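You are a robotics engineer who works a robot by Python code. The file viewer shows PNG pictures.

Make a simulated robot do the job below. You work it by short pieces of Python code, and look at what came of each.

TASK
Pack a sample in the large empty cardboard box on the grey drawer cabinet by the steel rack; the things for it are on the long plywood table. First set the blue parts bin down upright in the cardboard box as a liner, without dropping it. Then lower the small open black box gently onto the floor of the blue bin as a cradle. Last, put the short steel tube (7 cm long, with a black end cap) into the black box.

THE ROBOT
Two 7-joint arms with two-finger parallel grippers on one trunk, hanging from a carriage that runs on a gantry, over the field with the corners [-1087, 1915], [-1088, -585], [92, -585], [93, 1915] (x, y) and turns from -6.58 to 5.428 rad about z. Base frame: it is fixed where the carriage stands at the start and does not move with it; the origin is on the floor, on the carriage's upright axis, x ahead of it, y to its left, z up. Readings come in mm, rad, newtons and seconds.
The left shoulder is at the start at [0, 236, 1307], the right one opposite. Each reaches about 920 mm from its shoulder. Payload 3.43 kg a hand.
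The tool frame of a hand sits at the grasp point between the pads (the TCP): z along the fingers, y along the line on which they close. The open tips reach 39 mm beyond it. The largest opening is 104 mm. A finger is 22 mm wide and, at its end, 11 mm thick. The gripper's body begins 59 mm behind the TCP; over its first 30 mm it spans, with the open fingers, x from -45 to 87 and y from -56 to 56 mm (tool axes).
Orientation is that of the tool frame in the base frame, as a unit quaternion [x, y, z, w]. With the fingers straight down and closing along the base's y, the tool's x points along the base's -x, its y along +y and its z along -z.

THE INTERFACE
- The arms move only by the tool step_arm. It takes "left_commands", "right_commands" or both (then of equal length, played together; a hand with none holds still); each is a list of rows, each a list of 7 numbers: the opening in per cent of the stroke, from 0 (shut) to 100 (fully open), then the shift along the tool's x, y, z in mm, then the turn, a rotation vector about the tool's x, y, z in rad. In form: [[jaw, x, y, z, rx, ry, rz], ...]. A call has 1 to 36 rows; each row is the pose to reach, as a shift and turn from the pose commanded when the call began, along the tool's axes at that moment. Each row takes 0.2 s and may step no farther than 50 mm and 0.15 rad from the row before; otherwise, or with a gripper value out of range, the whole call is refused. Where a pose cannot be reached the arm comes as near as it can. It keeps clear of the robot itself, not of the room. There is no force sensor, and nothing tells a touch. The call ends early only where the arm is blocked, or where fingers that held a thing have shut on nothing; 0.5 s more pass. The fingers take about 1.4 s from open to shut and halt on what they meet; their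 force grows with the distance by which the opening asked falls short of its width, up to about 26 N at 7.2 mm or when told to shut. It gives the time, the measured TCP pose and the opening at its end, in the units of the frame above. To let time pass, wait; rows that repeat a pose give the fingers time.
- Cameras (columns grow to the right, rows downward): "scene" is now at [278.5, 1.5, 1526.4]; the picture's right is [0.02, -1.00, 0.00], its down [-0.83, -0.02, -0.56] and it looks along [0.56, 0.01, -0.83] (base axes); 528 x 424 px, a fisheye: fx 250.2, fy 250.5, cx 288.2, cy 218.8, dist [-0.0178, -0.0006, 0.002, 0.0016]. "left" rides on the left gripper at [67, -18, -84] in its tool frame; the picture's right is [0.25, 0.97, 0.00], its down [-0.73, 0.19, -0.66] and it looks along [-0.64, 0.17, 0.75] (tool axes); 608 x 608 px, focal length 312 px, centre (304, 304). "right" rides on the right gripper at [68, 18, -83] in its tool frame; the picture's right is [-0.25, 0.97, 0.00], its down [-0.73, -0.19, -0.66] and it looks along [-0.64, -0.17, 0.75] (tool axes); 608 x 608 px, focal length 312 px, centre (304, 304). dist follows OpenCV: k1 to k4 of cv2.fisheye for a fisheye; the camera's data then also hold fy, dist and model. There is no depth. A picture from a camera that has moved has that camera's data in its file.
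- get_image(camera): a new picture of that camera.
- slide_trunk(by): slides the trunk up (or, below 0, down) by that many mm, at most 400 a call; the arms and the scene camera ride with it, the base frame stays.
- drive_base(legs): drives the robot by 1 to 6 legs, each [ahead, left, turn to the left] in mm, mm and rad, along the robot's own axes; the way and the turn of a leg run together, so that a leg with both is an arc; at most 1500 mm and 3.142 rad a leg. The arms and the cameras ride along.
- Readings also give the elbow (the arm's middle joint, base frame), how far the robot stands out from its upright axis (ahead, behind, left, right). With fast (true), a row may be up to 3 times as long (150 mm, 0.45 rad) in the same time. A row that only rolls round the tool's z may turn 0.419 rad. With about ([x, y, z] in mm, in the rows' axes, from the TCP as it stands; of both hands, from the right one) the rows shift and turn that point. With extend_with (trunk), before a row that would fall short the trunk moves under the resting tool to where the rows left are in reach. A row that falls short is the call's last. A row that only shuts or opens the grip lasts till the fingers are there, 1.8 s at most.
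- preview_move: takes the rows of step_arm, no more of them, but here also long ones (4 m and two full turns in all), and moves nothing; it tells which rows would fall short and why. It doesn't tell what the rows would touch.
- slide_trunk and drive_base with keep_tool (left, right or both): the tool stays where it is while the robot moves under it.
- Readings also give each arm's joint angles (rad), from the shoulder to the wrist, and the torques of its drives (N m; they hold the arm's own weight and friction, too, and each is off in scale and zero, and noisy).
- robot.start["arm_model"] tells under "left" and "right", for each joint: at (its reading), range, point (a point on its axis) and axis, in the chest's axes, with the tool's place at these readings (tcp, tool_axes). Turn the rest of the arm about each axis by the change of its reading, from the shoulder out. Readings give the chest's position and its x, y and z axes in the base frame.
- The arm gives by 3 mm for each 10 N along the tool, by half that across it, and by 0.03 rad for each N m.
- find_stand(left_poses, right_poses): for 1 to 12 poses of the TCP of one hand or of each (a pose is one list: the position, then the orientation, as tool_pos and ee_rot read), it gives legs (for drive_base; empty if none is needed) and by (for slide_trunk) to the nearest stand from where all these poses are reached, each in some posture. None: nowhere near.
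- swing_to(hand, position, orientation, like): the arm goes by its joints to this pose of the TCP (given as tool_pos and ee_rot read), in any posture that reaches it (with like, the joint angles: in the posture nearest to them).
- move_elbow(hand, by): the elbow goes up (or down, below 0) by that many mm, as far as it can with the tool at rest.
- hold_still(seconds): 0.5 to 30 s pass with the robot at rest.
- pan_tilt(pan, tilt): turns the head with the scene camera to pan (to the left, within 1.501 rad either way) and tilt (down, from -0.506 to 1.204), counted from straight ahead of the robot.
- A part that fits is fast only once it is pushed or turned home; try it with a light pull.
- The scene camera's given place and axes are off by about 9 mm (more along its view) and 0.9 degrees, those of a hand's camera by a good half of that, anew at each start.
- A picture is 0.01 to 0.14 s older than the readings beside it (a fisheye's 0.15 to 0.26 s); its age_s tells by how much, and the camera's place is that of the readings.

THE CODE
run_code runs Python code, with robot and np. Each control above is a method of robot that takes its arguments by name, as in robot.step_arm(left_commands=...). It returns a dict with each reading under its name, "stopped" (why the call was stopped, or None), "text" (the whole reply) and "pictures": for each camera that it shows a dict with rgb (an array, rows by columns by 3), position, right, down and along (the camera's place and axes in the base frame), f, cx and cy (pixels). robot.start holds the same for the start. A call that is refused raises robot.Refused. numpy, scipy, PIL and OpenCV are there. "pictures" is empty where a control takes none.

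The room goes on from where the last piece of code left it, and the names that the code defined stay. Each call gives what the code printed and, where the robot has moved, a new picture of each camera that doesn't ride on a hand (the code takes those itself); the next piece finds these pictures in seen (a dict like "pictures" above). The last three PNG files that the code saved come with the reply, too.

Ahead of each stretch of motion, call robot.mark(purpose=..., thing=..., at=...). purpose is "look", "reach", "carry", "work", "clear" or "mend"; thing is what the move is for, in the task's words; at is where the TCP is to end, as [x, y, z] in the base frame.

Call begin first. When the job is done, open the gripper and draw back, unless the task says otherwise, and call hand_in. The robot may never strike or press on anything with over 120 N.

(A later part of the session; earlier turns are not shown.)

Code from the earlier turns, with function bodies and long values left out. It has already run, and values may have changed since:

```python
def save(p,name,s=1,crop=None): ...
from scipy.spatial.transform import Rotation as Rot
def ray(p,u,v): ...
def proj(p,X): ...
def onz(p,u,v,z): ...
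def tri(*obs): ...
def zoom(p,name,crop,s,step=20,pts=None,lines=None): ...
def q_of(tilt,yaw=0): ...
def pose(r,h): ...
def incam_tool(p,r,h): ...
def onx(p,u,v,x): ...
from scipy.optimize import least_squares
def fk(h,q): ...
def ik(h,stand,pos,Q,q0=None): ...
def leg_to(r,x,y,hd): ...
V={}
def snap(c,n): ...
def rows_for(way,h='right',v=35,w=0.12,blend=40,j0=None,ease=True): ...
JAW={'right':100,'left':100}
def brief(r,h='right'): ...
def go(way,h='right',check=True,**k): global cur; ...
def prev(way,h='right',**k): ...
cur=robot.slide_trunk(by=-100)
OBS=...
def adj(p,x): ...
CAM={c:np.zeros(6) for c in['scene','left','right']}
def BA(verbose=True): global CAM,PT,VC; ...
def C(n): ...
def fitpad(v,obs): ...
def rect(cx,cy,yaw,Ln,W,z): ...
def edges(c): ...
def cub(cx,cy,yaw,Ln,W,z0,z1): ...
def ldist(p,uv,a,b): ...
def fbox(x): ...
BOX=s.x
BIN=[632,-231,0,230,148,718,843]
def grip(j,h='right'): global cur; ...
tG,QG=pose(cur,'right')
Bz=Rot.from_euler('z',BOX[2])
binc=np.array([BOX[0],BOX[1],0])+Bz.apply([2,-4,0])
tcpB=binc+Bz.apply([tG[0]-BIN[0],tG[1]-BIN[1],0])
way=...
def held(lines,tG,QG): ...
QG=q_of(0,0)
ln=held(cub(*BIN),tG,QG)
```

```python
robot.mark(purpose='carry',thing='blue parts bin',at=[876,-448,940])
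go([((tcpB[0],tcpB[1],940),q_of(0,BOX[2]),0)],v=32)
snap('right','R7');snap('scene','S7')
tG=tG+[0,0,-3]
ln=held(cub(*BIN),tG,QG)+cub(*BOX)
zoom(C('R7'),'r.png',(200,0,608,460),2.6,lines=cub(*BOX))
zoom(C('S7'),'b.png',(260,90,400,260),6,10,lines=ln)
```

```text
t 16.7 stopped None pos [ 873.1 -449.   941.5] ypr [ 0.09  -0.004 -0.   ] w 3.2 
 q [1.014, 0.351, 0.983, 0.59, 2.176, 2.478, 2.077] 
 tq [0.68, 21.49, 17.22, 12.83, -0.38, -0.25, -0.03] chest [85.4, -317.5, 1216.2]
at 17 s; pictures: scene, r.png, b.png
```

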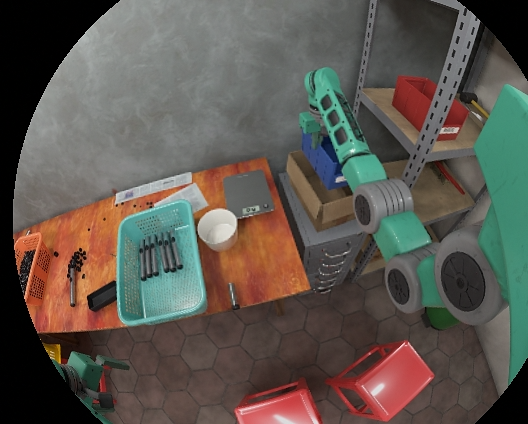

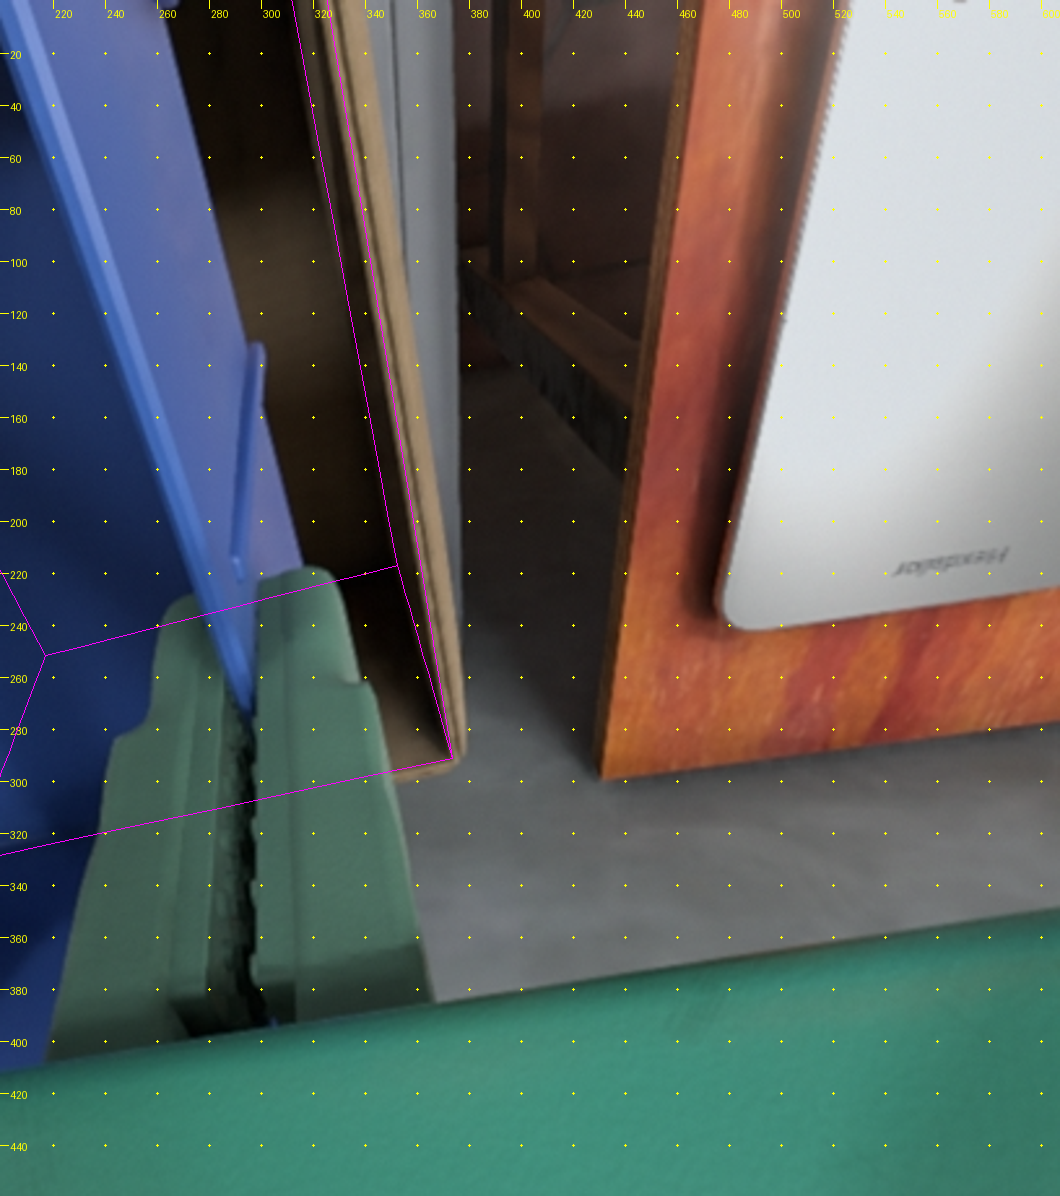

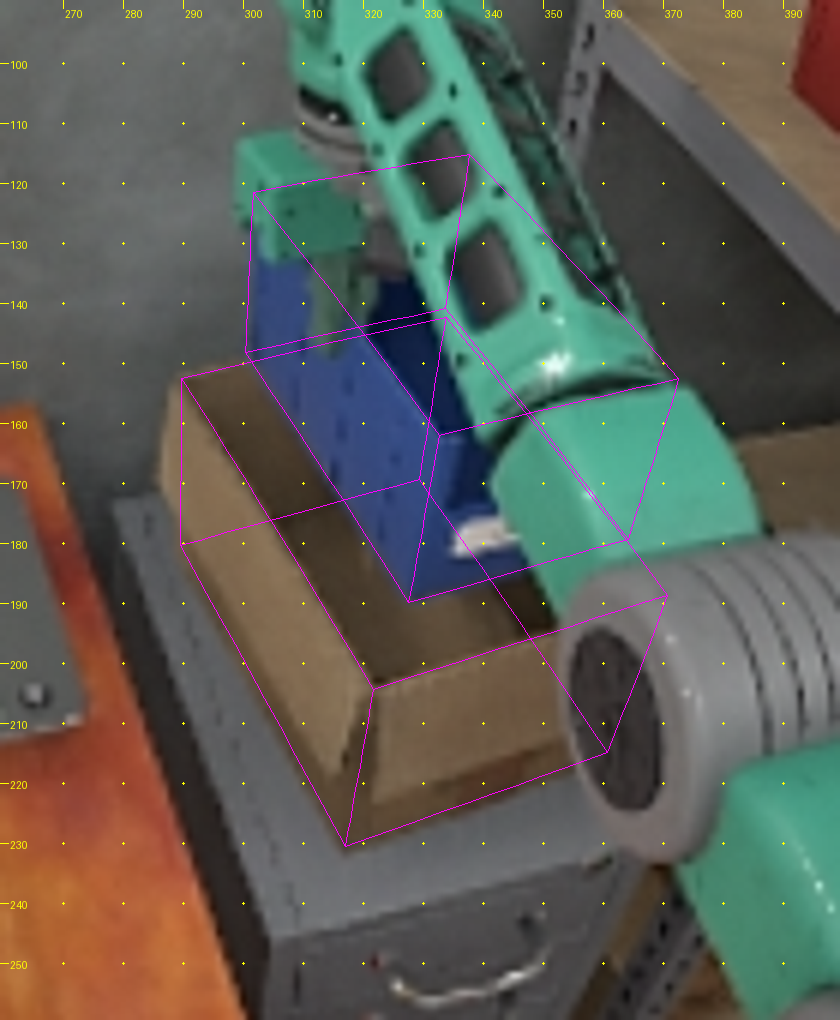

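```python
robot.mark(purpose='carry',thing='blue parts bin',at=[877,-448,745])
tB=np.array([877,-447.5])
go([((tB[0],tB[1],772),q_of(0,BOX[2]),0)],v=22)
snap('right','R8');snap('scene','S8')
ln=held(cub(*BIN),tG,QG)+cub(*BOX)
def bright(p,g=.55):
    q=dict(p);q['rgb']=(255*(np.asarray(p['rgb'])/255.)**g).astype(np.uint8);return q
zoom(bright(C('R8')),'r.png',(100,0,608,460),2.4,lines=cub(*BOX))
zoom(C('S8'),'b.png',(260,100,400,270),6,10,lines=ln)
zoom(bright(C('R7')),'c.png',(240,0,460,320),3.5)
```

```text
t 19.2 stopped None pos [ 877.8 -449.   772.6] ypr [ 0.096 -0.     0.002] w 3.2 
 q [1.009, 0.384, 0.571, 0.672, 2.485, 1.99, 2.382] 
 tq [0.49, 20.56, 16.91, 13.37, -0.39, -0.08, -0.1] chest [85.4, -317.5, 1216.2]
at 19 s; pictures: scene, r.png, b.png, c.png
```

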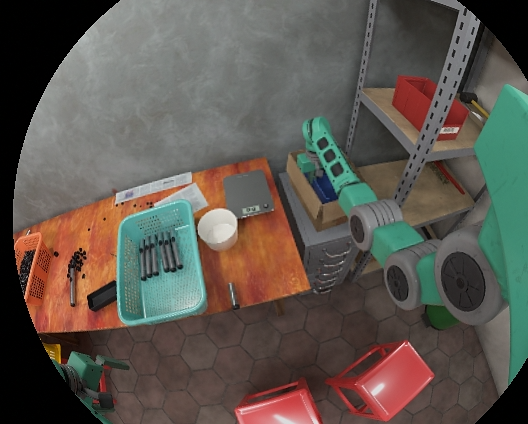

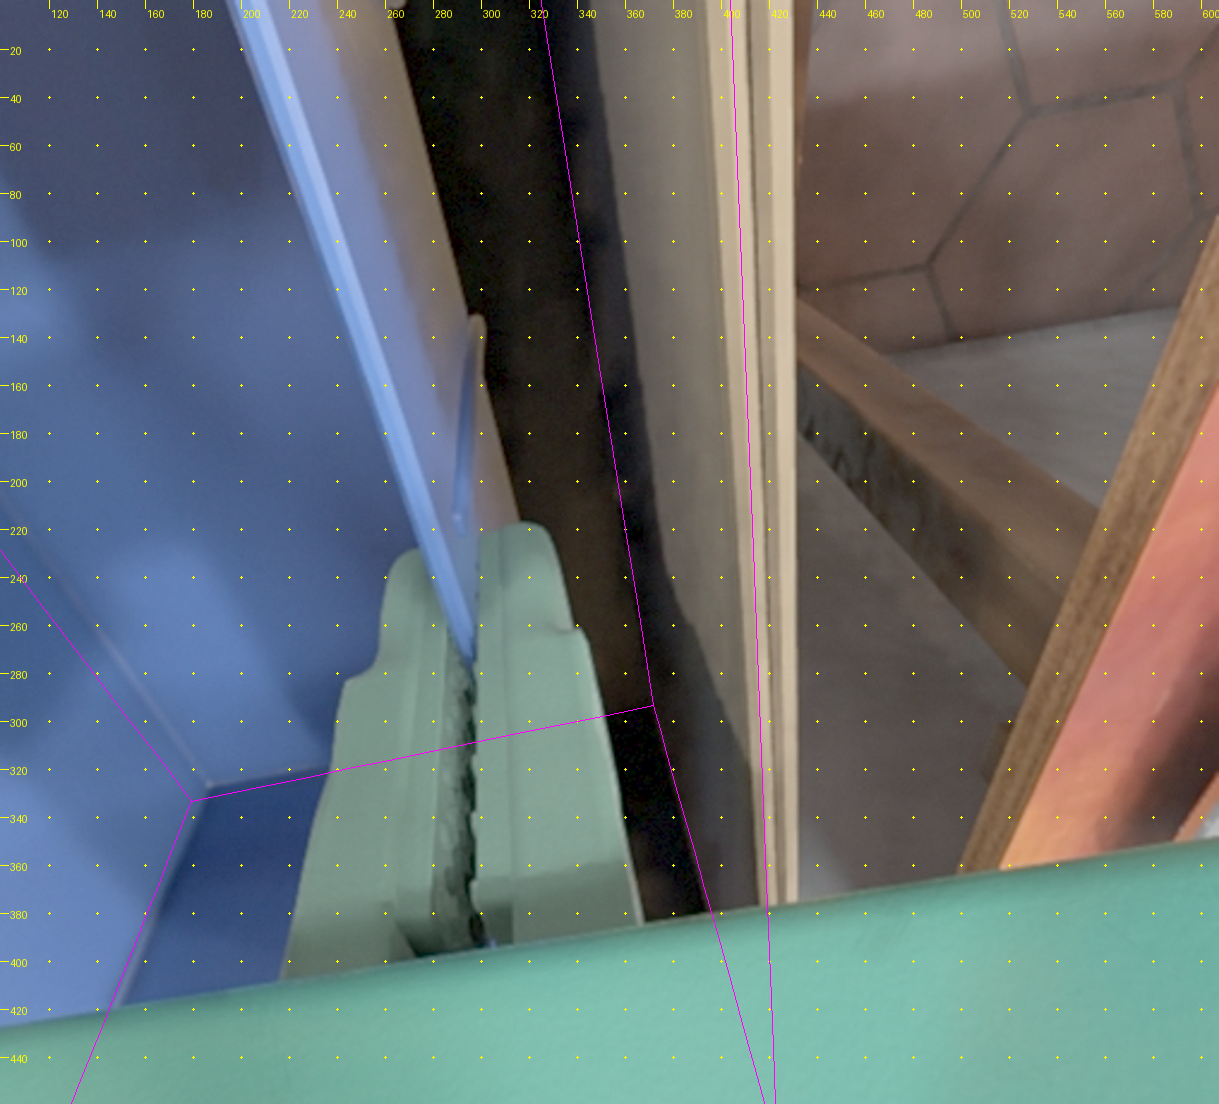

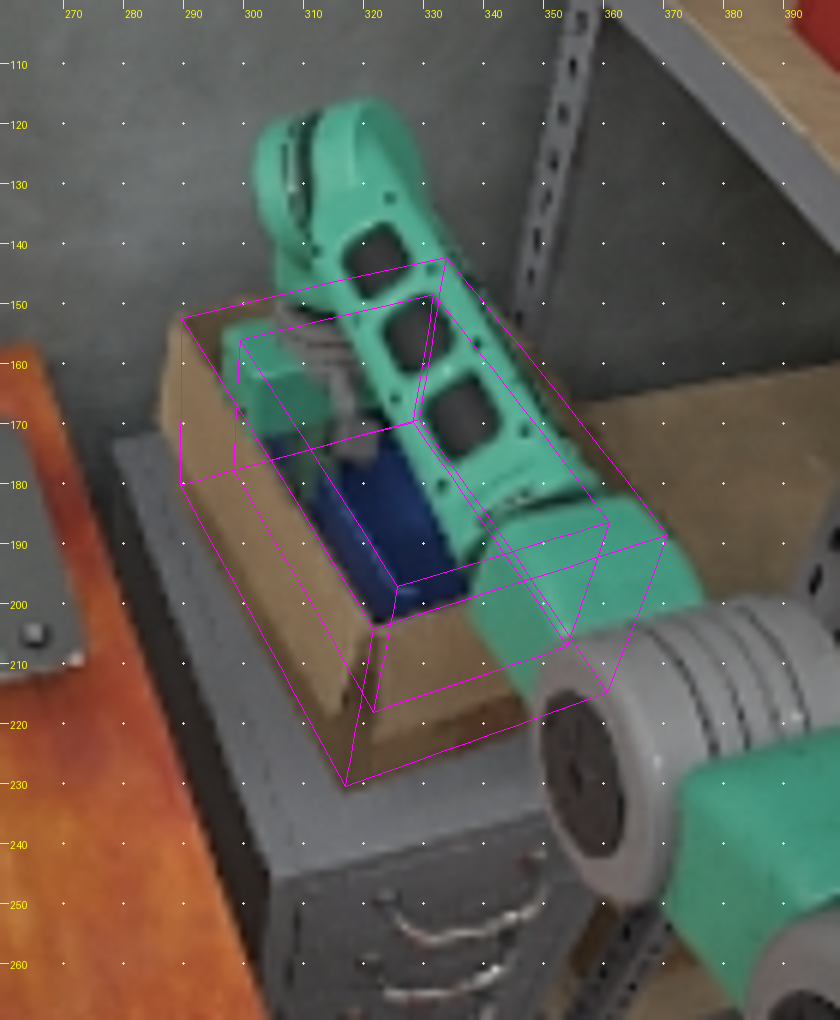

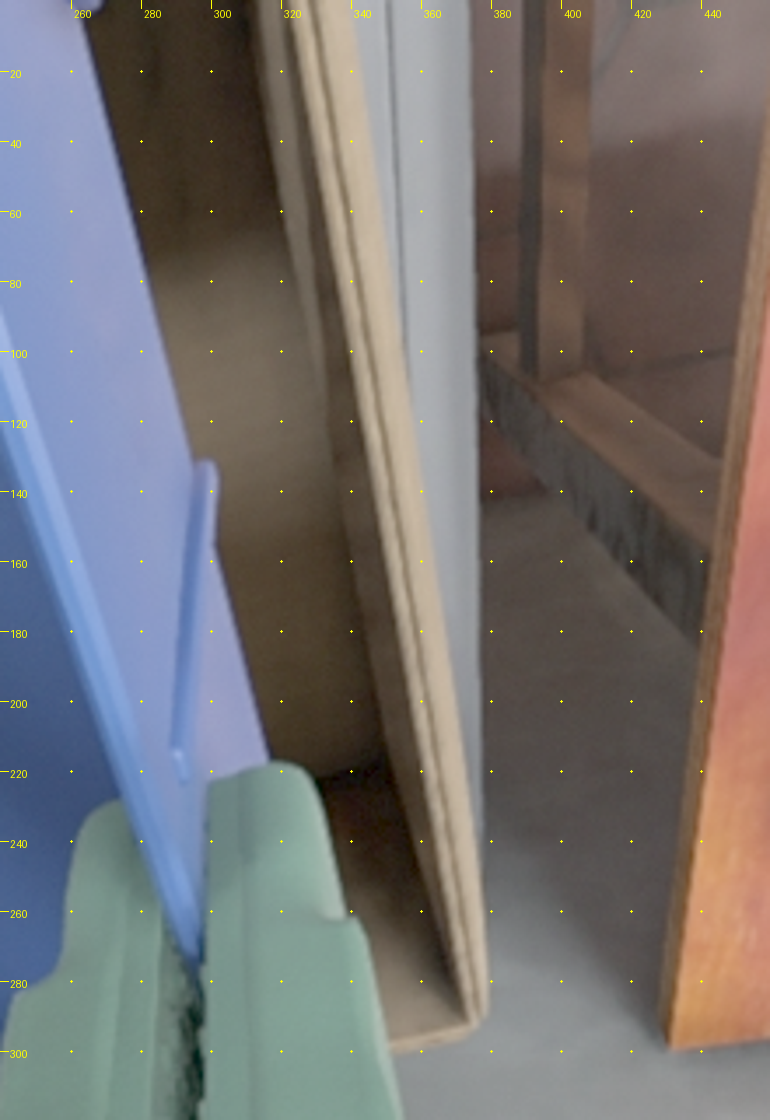

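```python
OBS['boxFL']['R7']=(375,292.5);OBS['tabFR']['R7']=(432.5,299)
OBS['cabNL']=dict(R0=(273,224),S7=(304.7,246),R3=(0,247))
OBS['boxNLb']=dict(R0=(249,252),S7=(317,231.3))
OBS['b1']['R6']=(583,198)
BA(False)
for k in PT:
    if k[:3] in('box','cab','tab','bin'):print(k,PT[k].round(1))
def fbox2(x):
    fl=rect(x[0],x[1],x[2],x[3]-4,x[4]-4,x[6]);ob=rect(x[0],x[1],x[2],x[3]+4,x[4]+4,x[6]-4)
    return np.r_[fbox(x),proj(C('R7'),fl['FL'])-(350,219),proj(C('S7'),ob['NL'])-(317,231.3)]
s=least_squares(fbox2,BOX);print(s.x,s.fun.round(1));print(CAM)
```

```text
binFL [ 748.4 -158.8  842.1]
binFR [ 743.9 -304.7  848.9]
binNR [ 517.  -303.7  844.5]
binNL [ 519.  -157.   840.5]
binfloorFR [ 743.5 -300.7  721.6]
binlowNL [ 521.5 -163.   714.7]
tabFR [1098.5 -316.2  718.8]
tabNR [ 489.8 -315.6  717.8]
boxFL [1011.4 -401.7  792.4]
boxFR [1043.3 -608.7  781.2]
boxNL [ 729.6 -429.4  791.4]
boxfloorFR [1041.1 -609.   617. ]
cabFL [1084.8 -369.8  614.1]
cabNL [ 601.1 -319.2  884.4]
boxNLb [ 690.6 -407.3  695.4]
[ 881.474 -516.799    0.097  284.623  202.107  790.786  630.737] [-0.4  0.4  0.2  0.2 -0.2  0.3  0.2 -0.4 -0.1  0.2 -1.   0.5  0.9  0.4  0.4 -0.   0.1  0.1 -0.  -0.5  1.1  0.1  1.  -0.6 -0.7 -0.4  0.3  1.  -0.2
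  1.1  0.1  1.   1.1 -0.5  0.1  0.6 -0.1 -1.   0.1  0.3 -1.4 -0.3  1.2 -0.2  1.3 -0.1 -0.8  1.1 -1.1  1.3  0.1  1.2 -1.1  0.1  0.7]
{'scene': array([ 5.789, -4.777,  0.479, -0.01 , -0.009, -0.016]), 'left': array([-0.577, -2.503,  7.953,  0.003,  0.008, -0.006]), 'right': array([0.684, 6.446, 2.606, 0.   , 0.003, 0.009])}
at 19 s; pictures: none, as the robot has not moved
```

```python
OBS.pop('cabNL');OBS.pop('boxNLb');BA(False)
s=least_squares(fbox2,BOX);BOX=s.x;print(BOX)
def dz(d,j=None,n=None,h='right'):
    global cur
    j=JAW[h] if j is None else j
    fr={1:[1],2:[.65,1],3:[.45,.8,1],4:[.35,.68,.88,1]}[n]
    cur=robot.step_arm(**{h+'_commands':[[j,0,0,d*f,0,0,0] for f in fr]});JAW[h]=j;brief(cur,h)
dz(27,n=4)
snap('right','R9');snap('scene','S9')
zoom(bright(C('R9')),'r.png',(100,0,608,460),2.4,lines=cub(*BOX))
```

```text
[ 881.599 -516.409    0.098  284.204  201.762  790.627  629.694]
t 20.3 stopped None pos [ 877.5 -448.6  747.2] ypr [ 0.098 -0.004 -0.01 ] w 2.9 
 q [1.005, 0.41, 0.508, 0.653, 2.519, 1.906, 2.429] 
 tq [0.73, 20.05, 15.09, 11.64, -0.27, -0.06, -0.14] chest [85.6, -317.3, 1216.3]
at 20 s; pictures: scene, r.png
```

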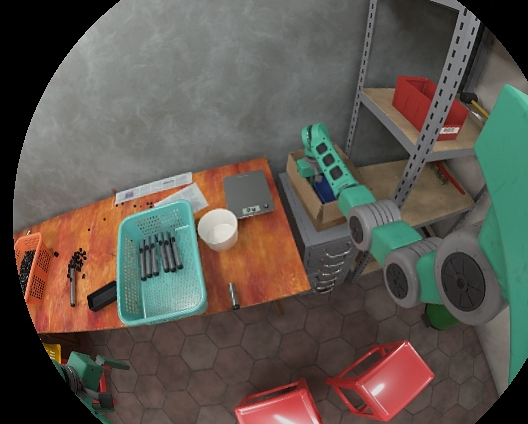

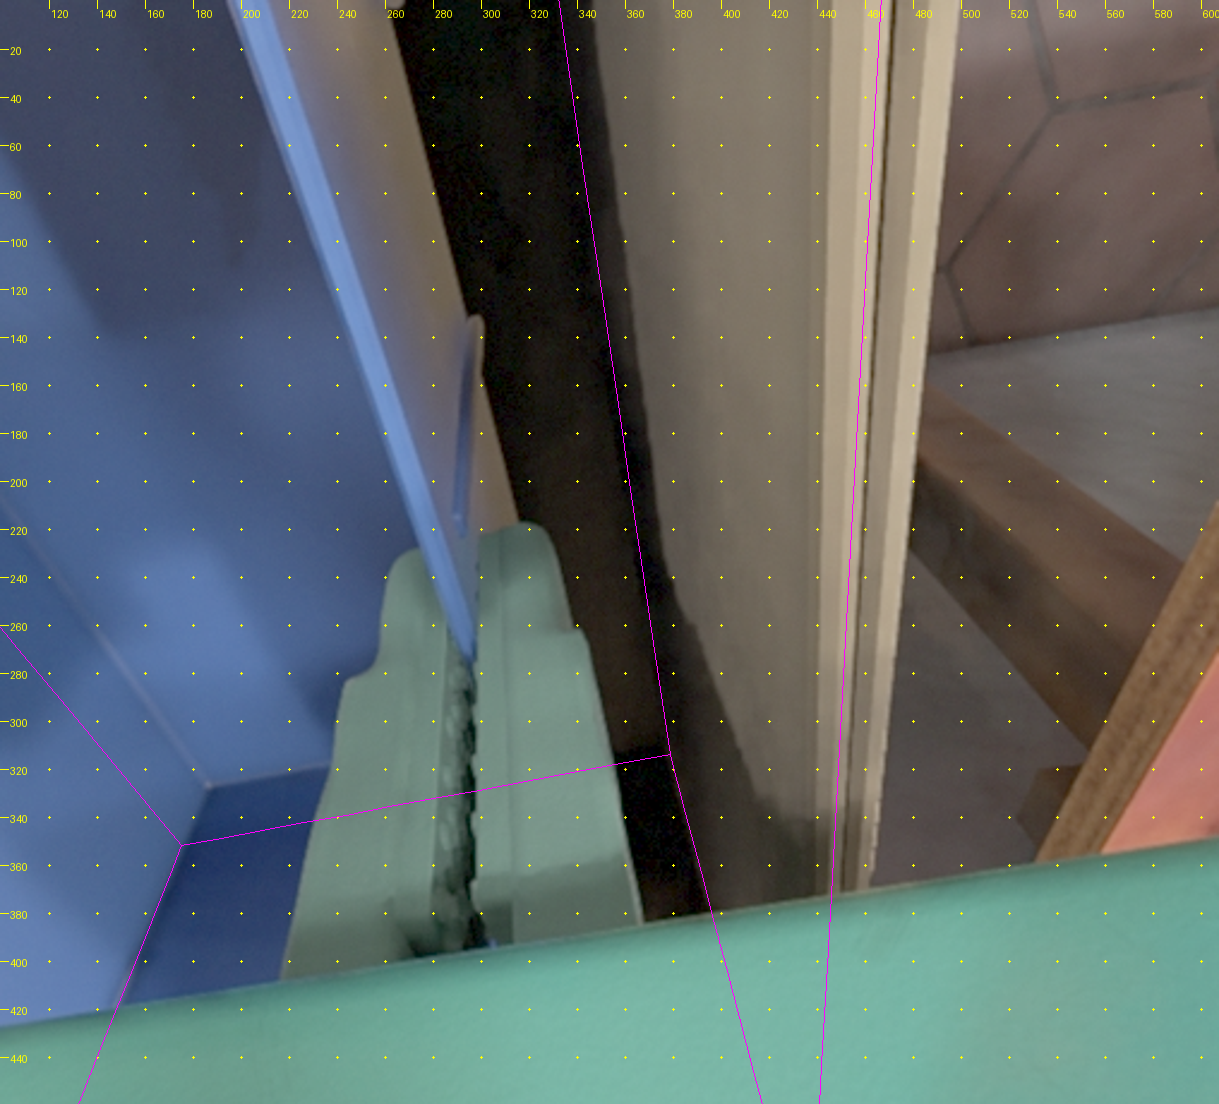

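```python
robot.mark(purpose='clear',thing='blue parts bin',at=[870,-450,900])
grip(15)
snap('right','R10')
go([((877.5,-448.6,830),q_of(0,BOX[2]),15),((835,-450,915),q_of(0,BOX[2]),40)],v=32,blend=25)
snap('right','R11');snap('scene','S11')
BIN2=[883.7,-521.2,BOX[2],230,148,630,755]
zoom(bright(C('R11'),.7),'r.png',(0,0,608,460),2.3,lines=cub(*BIN2))
zoom(bright(C('R10'),.7),'a.png',(0,0,608,460),1.6,lines=cub(*BIN2))
```

```text
t 21.1 stopped None pos [ 877.6 -448.3  746.2] ypr [ 0.106  0.    -0.002] w 15.9 
 q [1.011, 0.417, 0.503, 0.646, 2.527, 1.906, 2.416] 
 tq [0.93, 19.76, 14.6, 11.29, 0.06, 0.11, -0.13] chest [85.7, -317.6, 1216.2]
t 23.0 stopped None pos [ 834.4 -451.1  912.9] ypr [0.098 0.004 0.006] w 41.1 
 q [1.018, 0.147, 1.011, 0.791, 2.129, 2.545, 2.014] 
 tq [0.51, 17.25, 15.33, 11.19, -0.13, 0.08, -0.12] chest [85.6, -317.5, 1216.2]
at 23 s; pictures: scene, r.png, a.png
```

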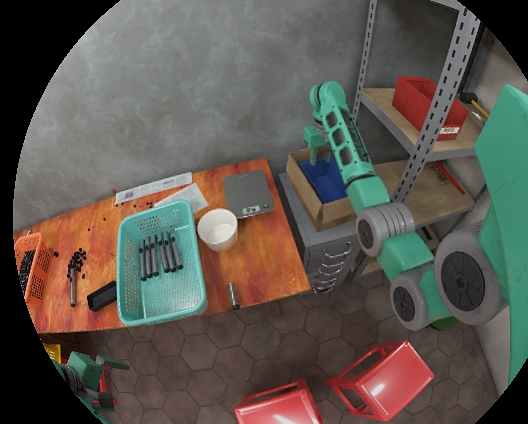

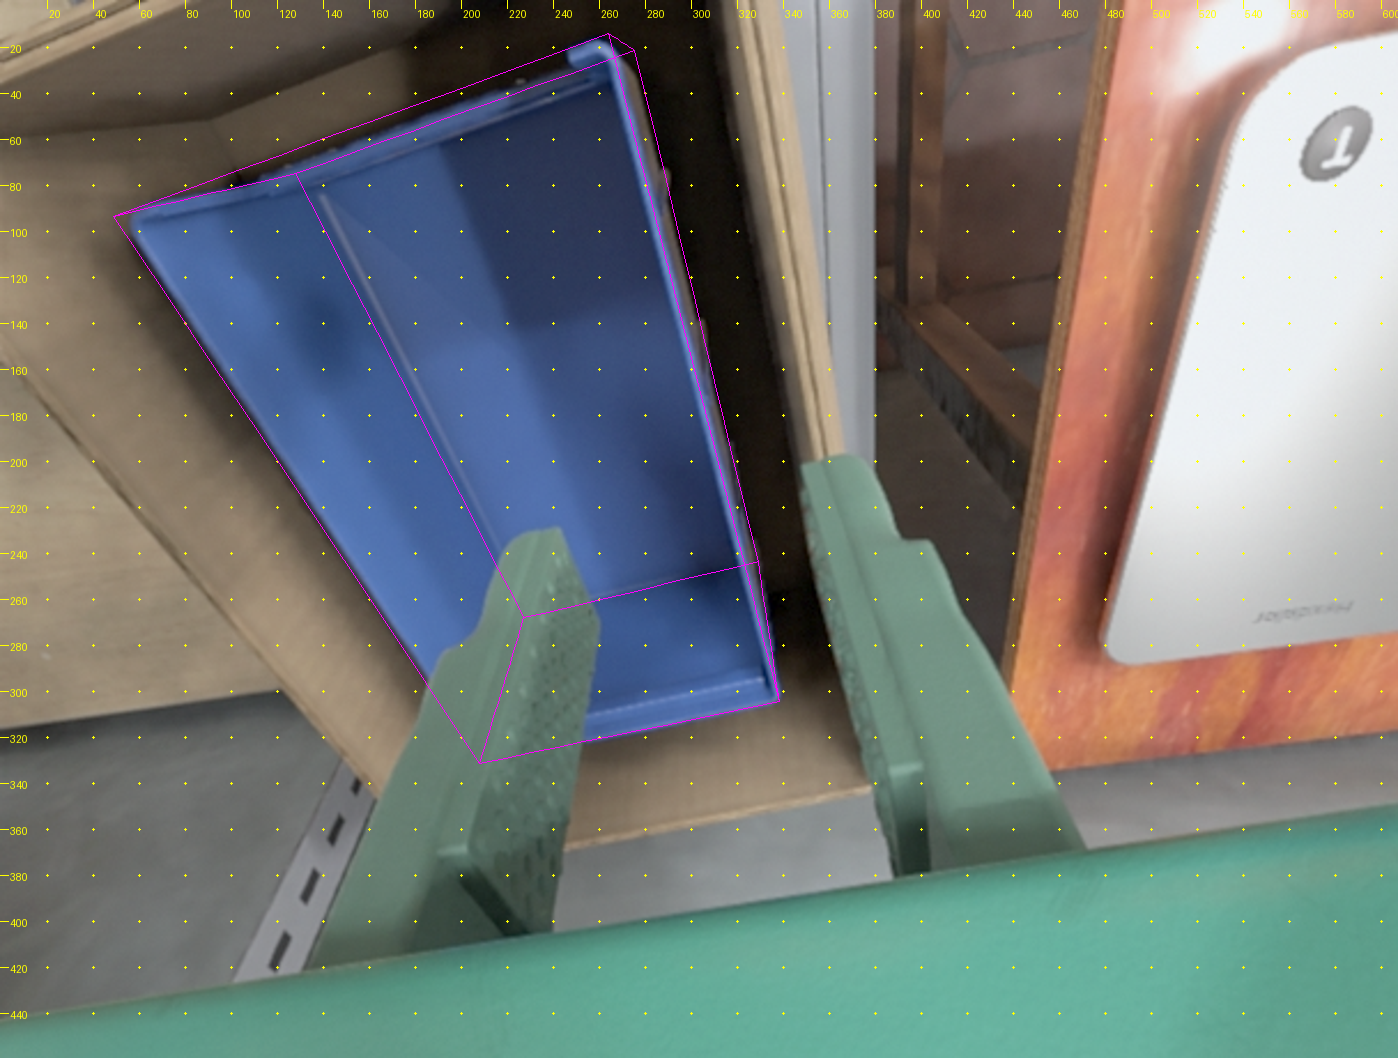

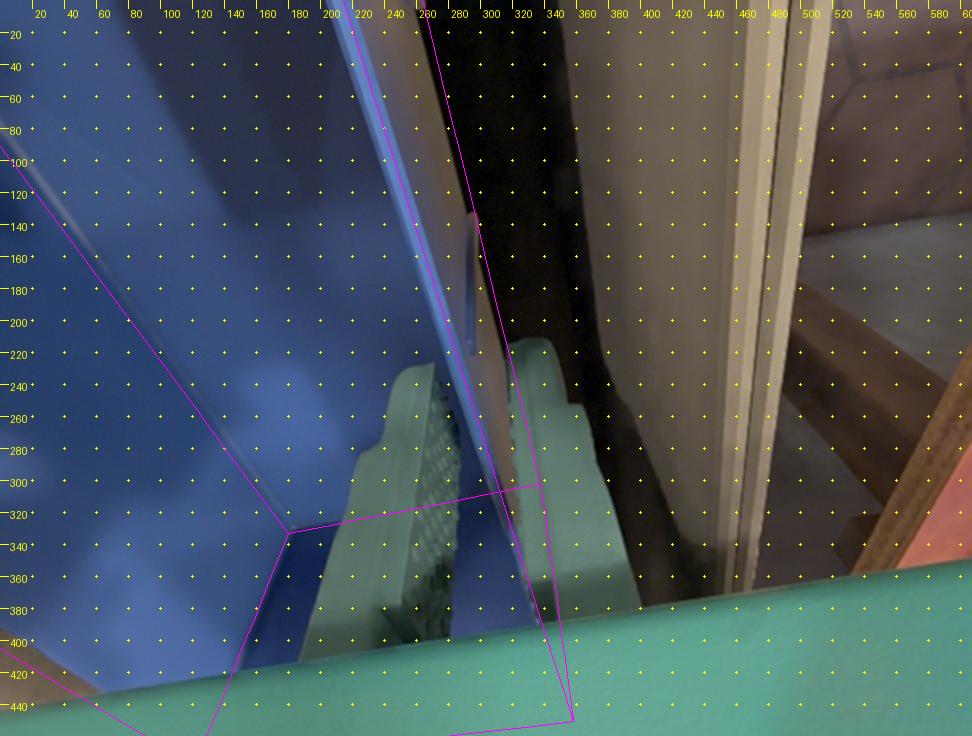

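```python
c=[onz(C('L0'),*uv,750) for uv in [(435,205),(541,201.5),(524,237.5),(426.5,241)]]
print(np.array(c),np.mean(c,0),[np.linalg.norm(c[i]-c[i-1]) for i in range(4)],np.arctan2(*(c[1]-c[0]+c[2]-c[3])[1::-1]))
print('basket rim',onz(C('L0'),457,140,850),onz(C('L0'),380,299,850))
print('crate',tri((C('S0'),108,293),(C('L1'),309,358)))
for stand,pos,yaw in [((86,60,1.0,1216),(603,392,900),1.86),((86,60,1.0,1216),(603,392,756),1.86),((86,-320,1.0,1216),(889,-521,668),.1),((86,-320,1.0,1160),(889,-521,668),.1),((86,-320,1.0,1160),(889,-521,900),.1),((86,-320,1.0,1160),(522,-88,750),0),((86,-320,1.0,1160),(522,-88,880),0),((86,-280,1.0,1160),(522,-88,750),0),((86,-200,1.0,1160),(522,-88,750),0)]:
    q,e,pts=ik('right',stand,pos,q_of(0,yaw),cur['right_joint angles']);print(stand,pos,q,round(e,1),pts[3],pts[4],pts[5])
```

```text
[[596.612 314.819 750.   ]
 [553.941 452.793 750.   ]
 [606.707 469.52  750.   ]
 [650.065 332.243 750.   ]] [601.831 392.344 750.   ] [np.float64(56.22120819316562), np.float64(144.42188559951794), np.float64(55.353489805266854), np.float64(143.96196412871913)] 1.8737263920165035
basket rim [505.643 247.577 850.   ] [700.507 259.125 850.   ]
crate (array([478.2, 899.6, 510.9]), [0.8, 0.8])
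(86, 60, 1.0, 1216) (603, 392, 900) [0.035 0.153 1.059 0.672 2.225 2.409 1.33 ] 0.0 [ 392.22    87.981 1034.408] [ 464.21   191.666 1035.791] [ 603.026  391.925 1114.5  ]
(86, 60, 1.0, 1216) (603, 392, 756) [0.035 0.185 0.732 0.705 2.488 1.985 1.593] 0.0 [387.582  81.292 988.607] [457.337 181.756 957.357] [603.024 391.924 970.501]
(86, -320, 1.0, 1216) (889, -521, 668) [1.121 0.736 0.143 0.414 2.691 1.538 2.47 ] 0.0 [ 539.647 -478.448 1021.93 ] [ 644.483 -491.287  952.794] [ 888.911 -521.003  882.504]
(86, -320, 1.0, 1160) (889, -521, 668) [1.121 0.554 0.391 0.524 2.593 1.77  2.372] 0.0 [ 520.811 -476.159  958.148] [ 636.047 -490.262  908.58 ] [ 888.917 -521.004  882.502]
(86, -320, 1.0, 1160) (889, -521, 900) [1.121 0.496 0.848 0.584 2.159 2.498 1.938] 0.0 [ 525.647 -476.749 1018.015] [ 650.754 -492.055 1025.018] [ 888.92  -521.007 1114.5  ]
(86, -320, 1.0, 1160) (522, -88, 750) [ 0.013  0.19  -0.158  1.971  2.015  2.674  3.002] 0.1 [ 324.802 -386.378  840.816] [ 393.849 -281.992  857.288] [521.968 -87.973 964.575]
(86, -320, 1.0, 1160) (522, -88, 880) [ 0.013 -0.461  1.402  1.119  1.845  2.862  2.832] 0.0 [ 329.028 -379.968  950.347] [ 397.43  -276.543  974.001] [ 521.92   -87.994 1094.499]
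(86, -280, 1.0, 1160) (522, -88, 750) [ 0.068 -0.191  0.386  1.783  2.07   2.609  3.002] 0.0 [ 306.743 -377.469  849.892] [ 381.684 -276.758  863.172] [521.923 -87.991 964.505]
(86, -200, 1.0, 1160) (522, -88, 750) [ 0.21  -0.611  0.769  1.754  2.184  2.465  2.973] 0.0 [ 263.2   -348.903  873.809] [ 352.059 -259.381  878.82 ] [521.921 -87.992 964.501]
at 23 s; pictures: none, as the robot has not moved
```

```python
KB=[601.8,392.3,1.874,144,56,718,750]
robot.mark(purpose='reach',thing='small open black box',at=[602,392,757])
cur=robot.drive_base(legs=[leg_to(cur,85,60,cur['robot x, y, heading'][2])]);brief(cur);print(cur['robot x, y, heading'])
snap('right','R12');snap('scene','S12')
way=[((640,330,935),q_of(0,1.65),72),((602,392,860),q_of(0,KB[2]),78)]
r=prev(way,v=40,w=.135)
if r['every row is in reach']:
    go(way,v=40,w=.135)
    snap('right','R13');snap('scene','S13');snap('left','L13')
    zoom(bright(C('R13'),.7),'r.png',(0,0,608,460),2.3,lines=cub(*KB))
    save(V['L13'],'l.png',1.5)
```

```text
t 25.7 stopped None pos [834.9 -73.1 913.2] ypr [0.096 0.004 0.006] w 41.1 
 q [1.018, 0.148, 1.011, 0.787, 2.129, 2.546, 2.012] 
 tq [0.42, 16.91, 14.98, 11.46, -0.12, 0.0, -0.04] chest [85.8, 59.6, 1215.2]
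[88.4, 58.4, 1.004]
16 every row is in reach
at 26 s; pictures: scene
```

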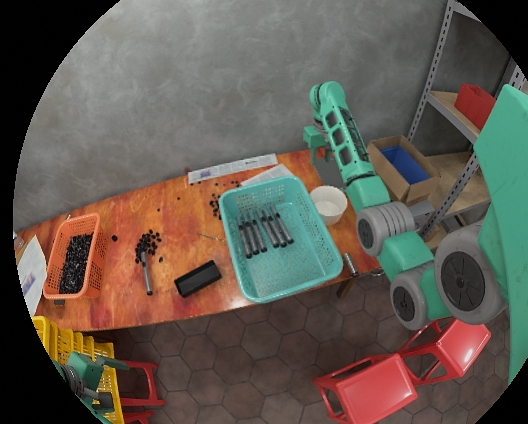

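```python
go(way,v=40,w=.135)
snap('right','R13');snap('scene','S13');snap('left','L13')
zoom(bright(C('R13'),.7),'r.png',(100,0,500,420),3,lines=cub(*KB))
save(V['L13'],'l.png',1.5)
```

```text
t 29.6 stopped None pos [601.9 390.3 860. ] ypr [ 1.876  0.002 -0.001] w 81.5 
 q [0.035, 0.148, 0.925, 0.757, 2.288, 2.316, 1.382] 
 tq [0.93, 16.59, 15.57, 11.96, -0.01, -0.01, -0.06] chest [86.2, 59.4, 1219.0]
at 30 s; pictures: scene, r.png, l.png
```

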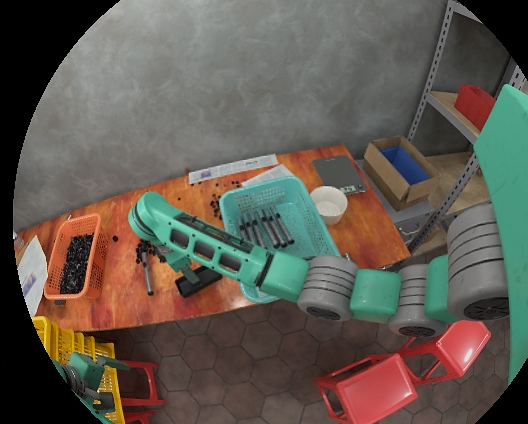

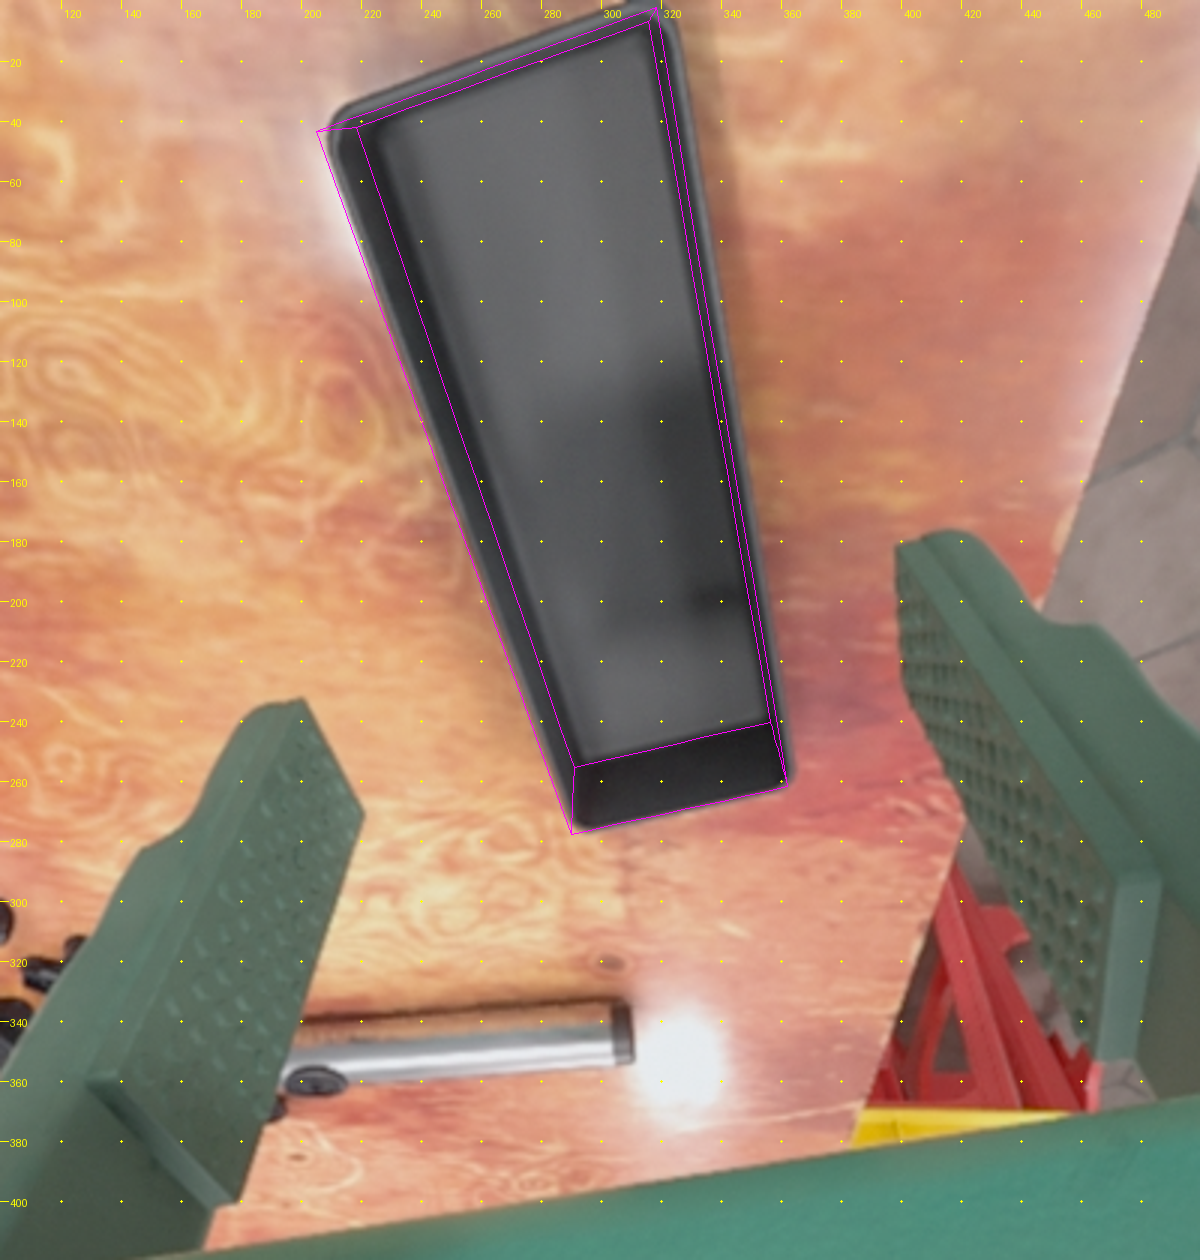

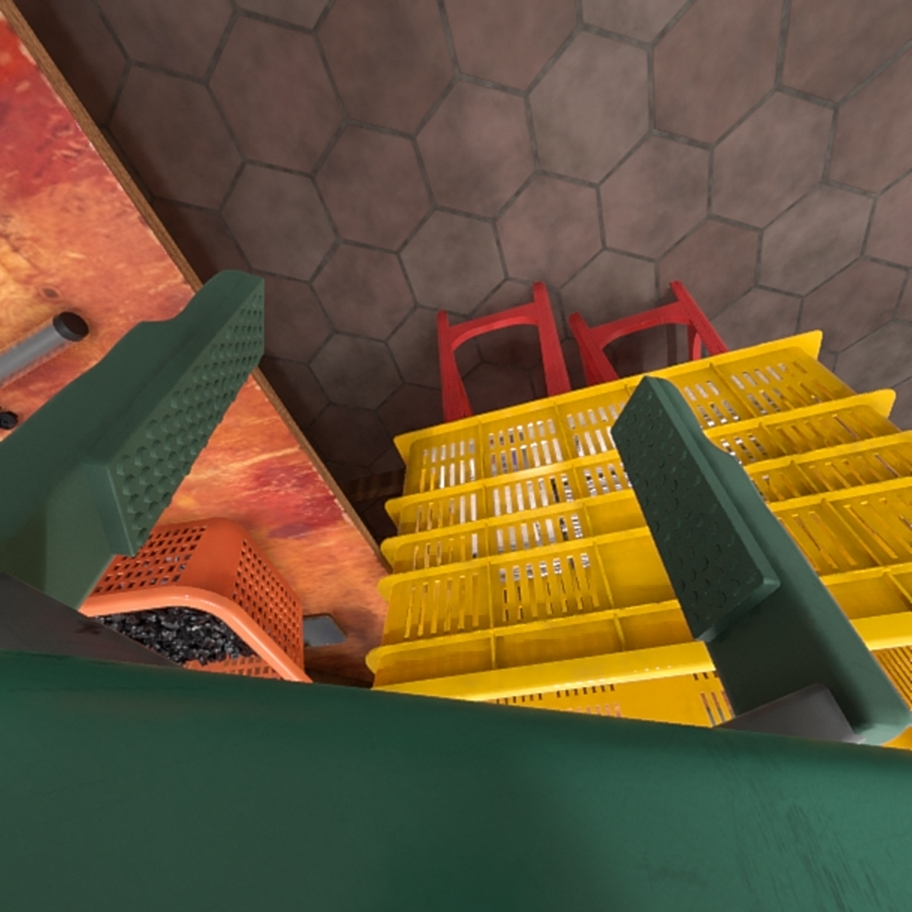

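```python
def fk_(x):
    c=rect(*x);r=[]
    for v,uv,a,b in [('R13',(210,55),'NR','FR'),('R13',(288,267),'NR','FR'),('R13',(327,18),'NL','FL'),('R13',(364.5,252),'NL','FL'),('R13',(222,31),'NL','NR'),('R13',(305,1.5),'NL','NR'),('R13',(298,276.7),'FL','FR'),('R13',(358,263.5),'FL','FR'),
        ('L0',(445,204.5),'NL','FL'),('L0',(530,201),'NL','FL'),('L0',(435,241),'NR','FR'),('L0',(518,238),'NR','FR'),('L0',(538,208),'FL','FR'),('L0',(527,232),'FL','FR'),('L0',(433,210),'NL','NR'),('L0',(427.5,235),'NL','NR')]:
        r.append(ldist(C(v),uv,c[a],c[b]))
    return np.array(r)
s=least_squares(fk_,[601.8,392.3,1.874,144,56,750]);print(s.x,s.fun.round(1))
KB=list(s.x[:5])+[718,s.x[5]]
if abs(s.x[5]-750)<5:
    go([((KB[0],KB[1],760),q_of(0,KB[2]),72)],v=26)
    snap('right','R14')
    grip(0);snap('right','R15')
    zoom(bright(C('R14'),.7),'r.png',(0,0,608,460),1.8,lines=cub(*KB))
    zoom(bright(C('R15'),.7),'a.png',(0,0,608,460),1.8,lines=cub(*KB))
```

```text
[600.356 390.122   1.878 144.271  56.911 753.153] [ 0.3 -0.4 -0.3  0.2  0.3 -0.5  0.  -0.2  0.3  0.2  0.1  0.1  0.3  0.1  0.5  0.1]
t 31.5 stopped None pos [599.8 389.  760. ] ypr [ 1.875 -0.004 -0.002] w 74.6 
 q [0.035, 0.169, 0.733, 0.733, 2.478, 2.002, 1.573] 
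 tq [0.53, 16.63, 14.92, 12.13, -0.05, 0.06, -0.13] chest [86.2, 59.3, 1218.9]
t 32.9 stopped None pos [599.8 389.1 760. ] ypr [ 1.875 -0.004 -0.002] w 58.3 
 q [0.035, 0.169, 0.733, 0.735, 2.48, 2.002, 1.573] 
 tq [0.56, 16.67, 14.91, 11.81, -0.09, 0.0, -0.07] chest [86.2, 59.4, 1219.0]
at 33 s; pictures: scene, r.png, a.png
```

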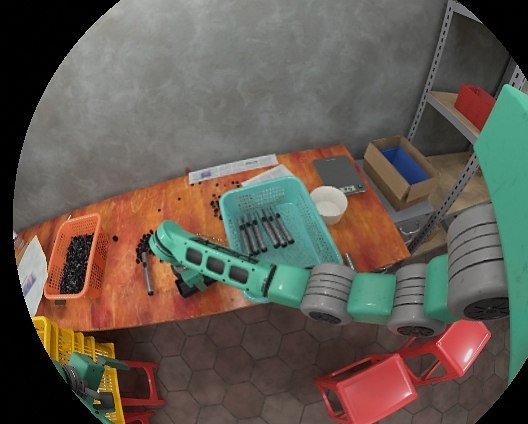

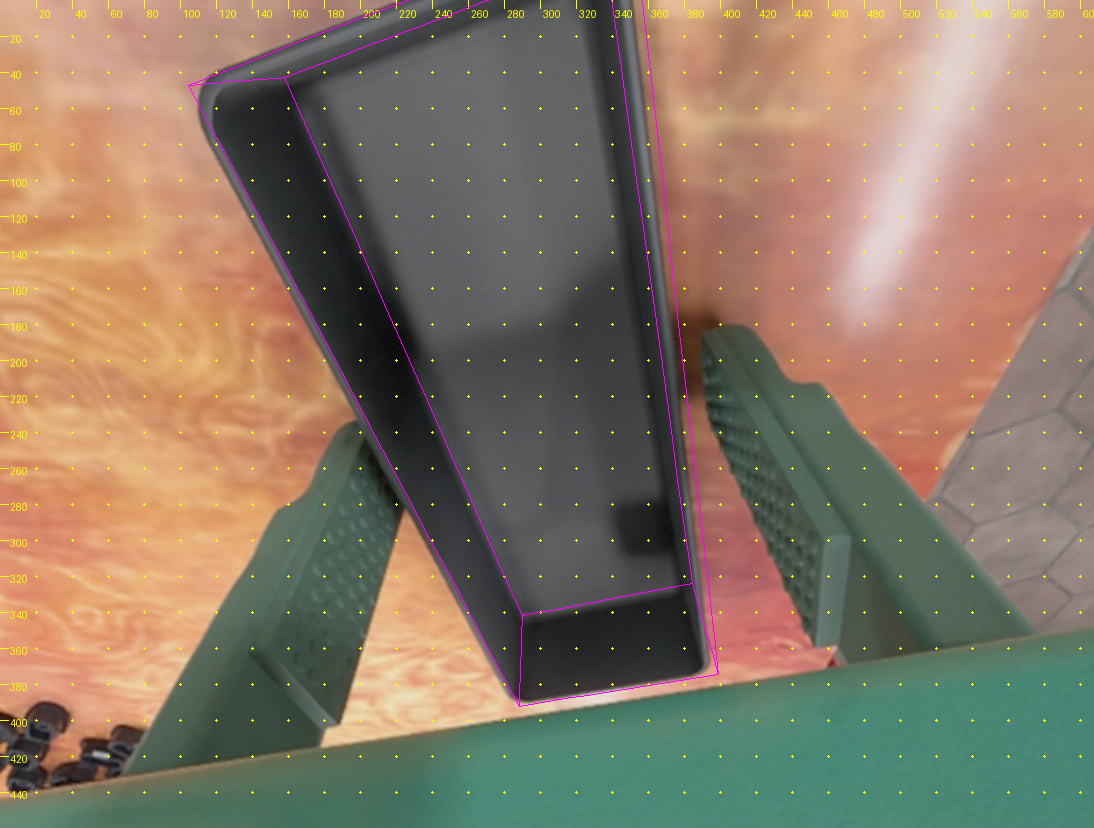

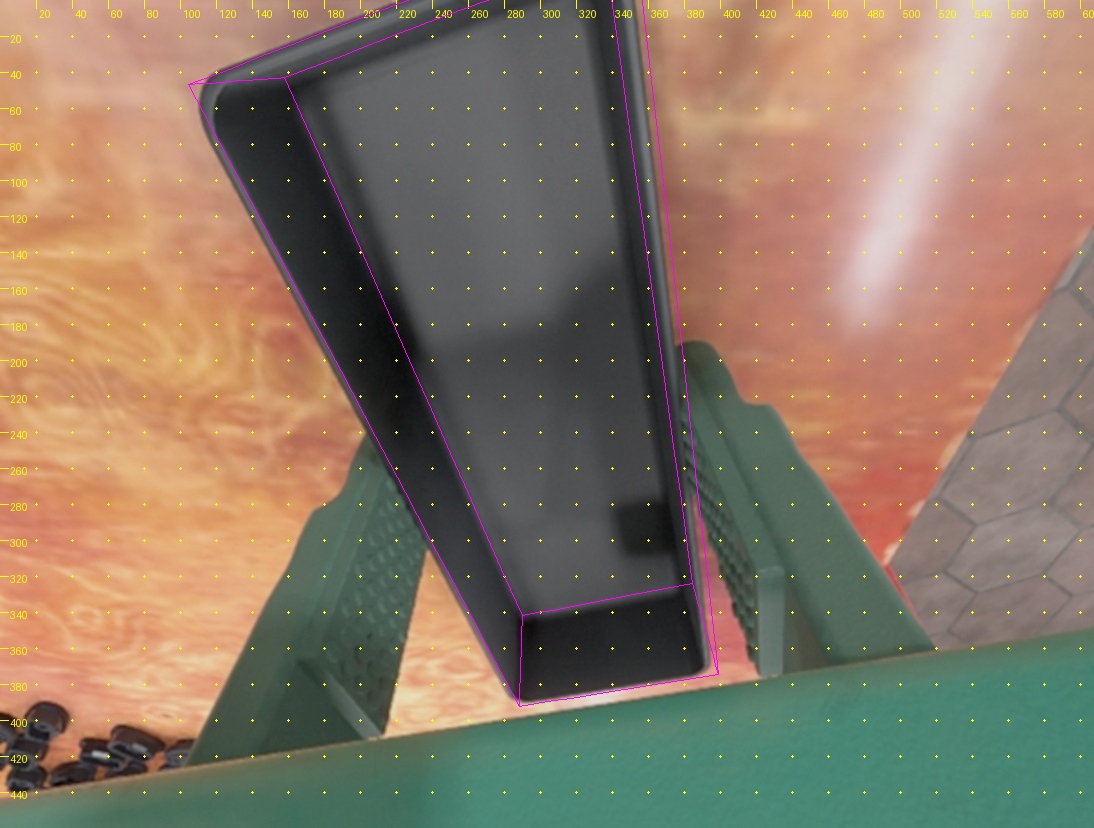

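```python
tK,QK=pose(cur,'right')
robot.mark(purpose='carry',thing='small open black box',at=[888,-521,675])
way=[((600,392,935),q_of(0,KB[2]),0),((790,130,950),q_of(0,.95),0),((888,-141,925),q_of(0,.1),0)]
r=prev(way,v=36,w=.125,blend=35)
if 'every row is in reach' in r['text']:
    go(way,v=36,w=.125,blend=35)
    snap('right','R16');save(V['R16'],'r.png',1.2)
```

```text
24 every row is in reach
t 38.1 stopped None pos [ 889.2 -139.8  926.3] ypr [0.106 0.002 0.   ] w 58.3 
 q [1.119, 0.517, 0.621, 0.791, 2.154, 2.501, 1.936] 
 tq [0.34, 20.5, 15.74, 11.95, -0.17, -0.07, -0.09] chest [86.3, 59.3, 1219.0]
at 38 s; pictures: scene, r.png
```

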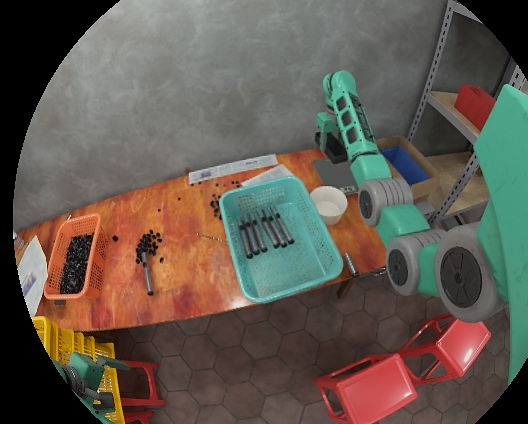

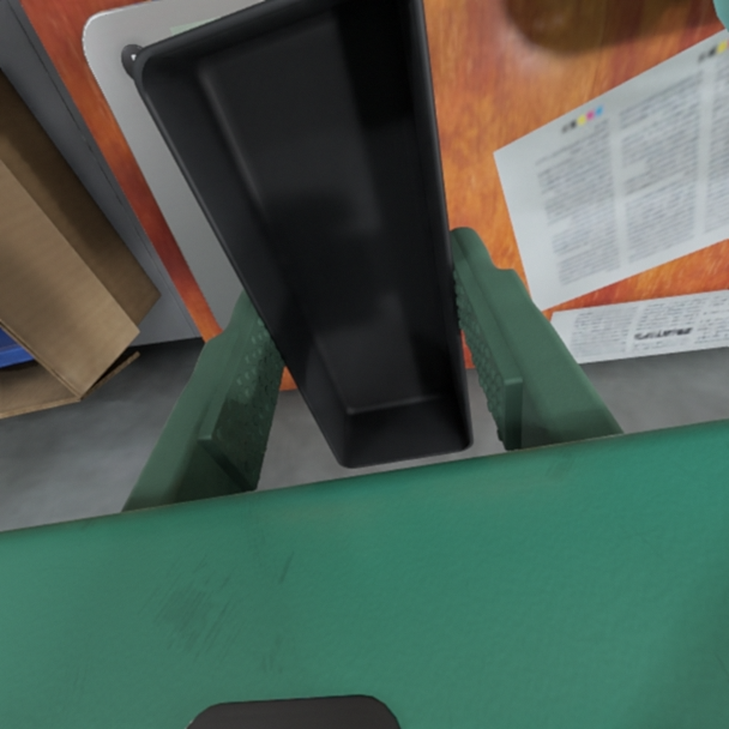

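```python
hd=cur['robot x, y, heading'][2]
d=Rot.from_euler('z',-hd).apply([-1,-381,0])
cur=robot.drive_base(legs=[[float(d[0]),float(d[1]),0.]]);brief(cur)
snap('right','R17');snap('scene','S17')
cur=robot.slide_trunk(by=-55);brief(cur)
snap('right','R18');snap('scene','S18')
zoom(bright(C('R17'),.7),'a.png',(0,0,608,460),2,lines=cub(*BIN2))
zoom(bright(C('R18'),.7),'r.png',(0,0,608,460),2,lines=cub(*BIN2))
zoom(C('S18'),'b.png',(260,80,400,250),6,10,lines=cub(*BIN2))
```

```text
t 40.9 stopped None pos [ 886. -522.  926.] ypr [ 0.106  0.002 -0.002] w 58.3 
 q [1.119, 0.515, 0.623, 0.791, 2.152, 2.503, 1.934] 
 tq [0.64, 20.88, 15.45, 11.61, 0.02, 0.04, -0.11] chest [84.3, -324.9, 1218.3]
t 42.2 stopped None pos [ 887.4 -522.1  871. ] ypr [0.106 0.002 0.   ] w 58.3 
 q [1.119, 0.515, 0.618, 0.796, 2.155, 2.499, 1.936] 
 tq [0.56, 20.47, 15.15, 11.72, 0.02, -0.09, -0.05] chest [83.7, -325.2, 1164.4]
at 42 s; pictures: scene, a.png, r.png, b.png
```

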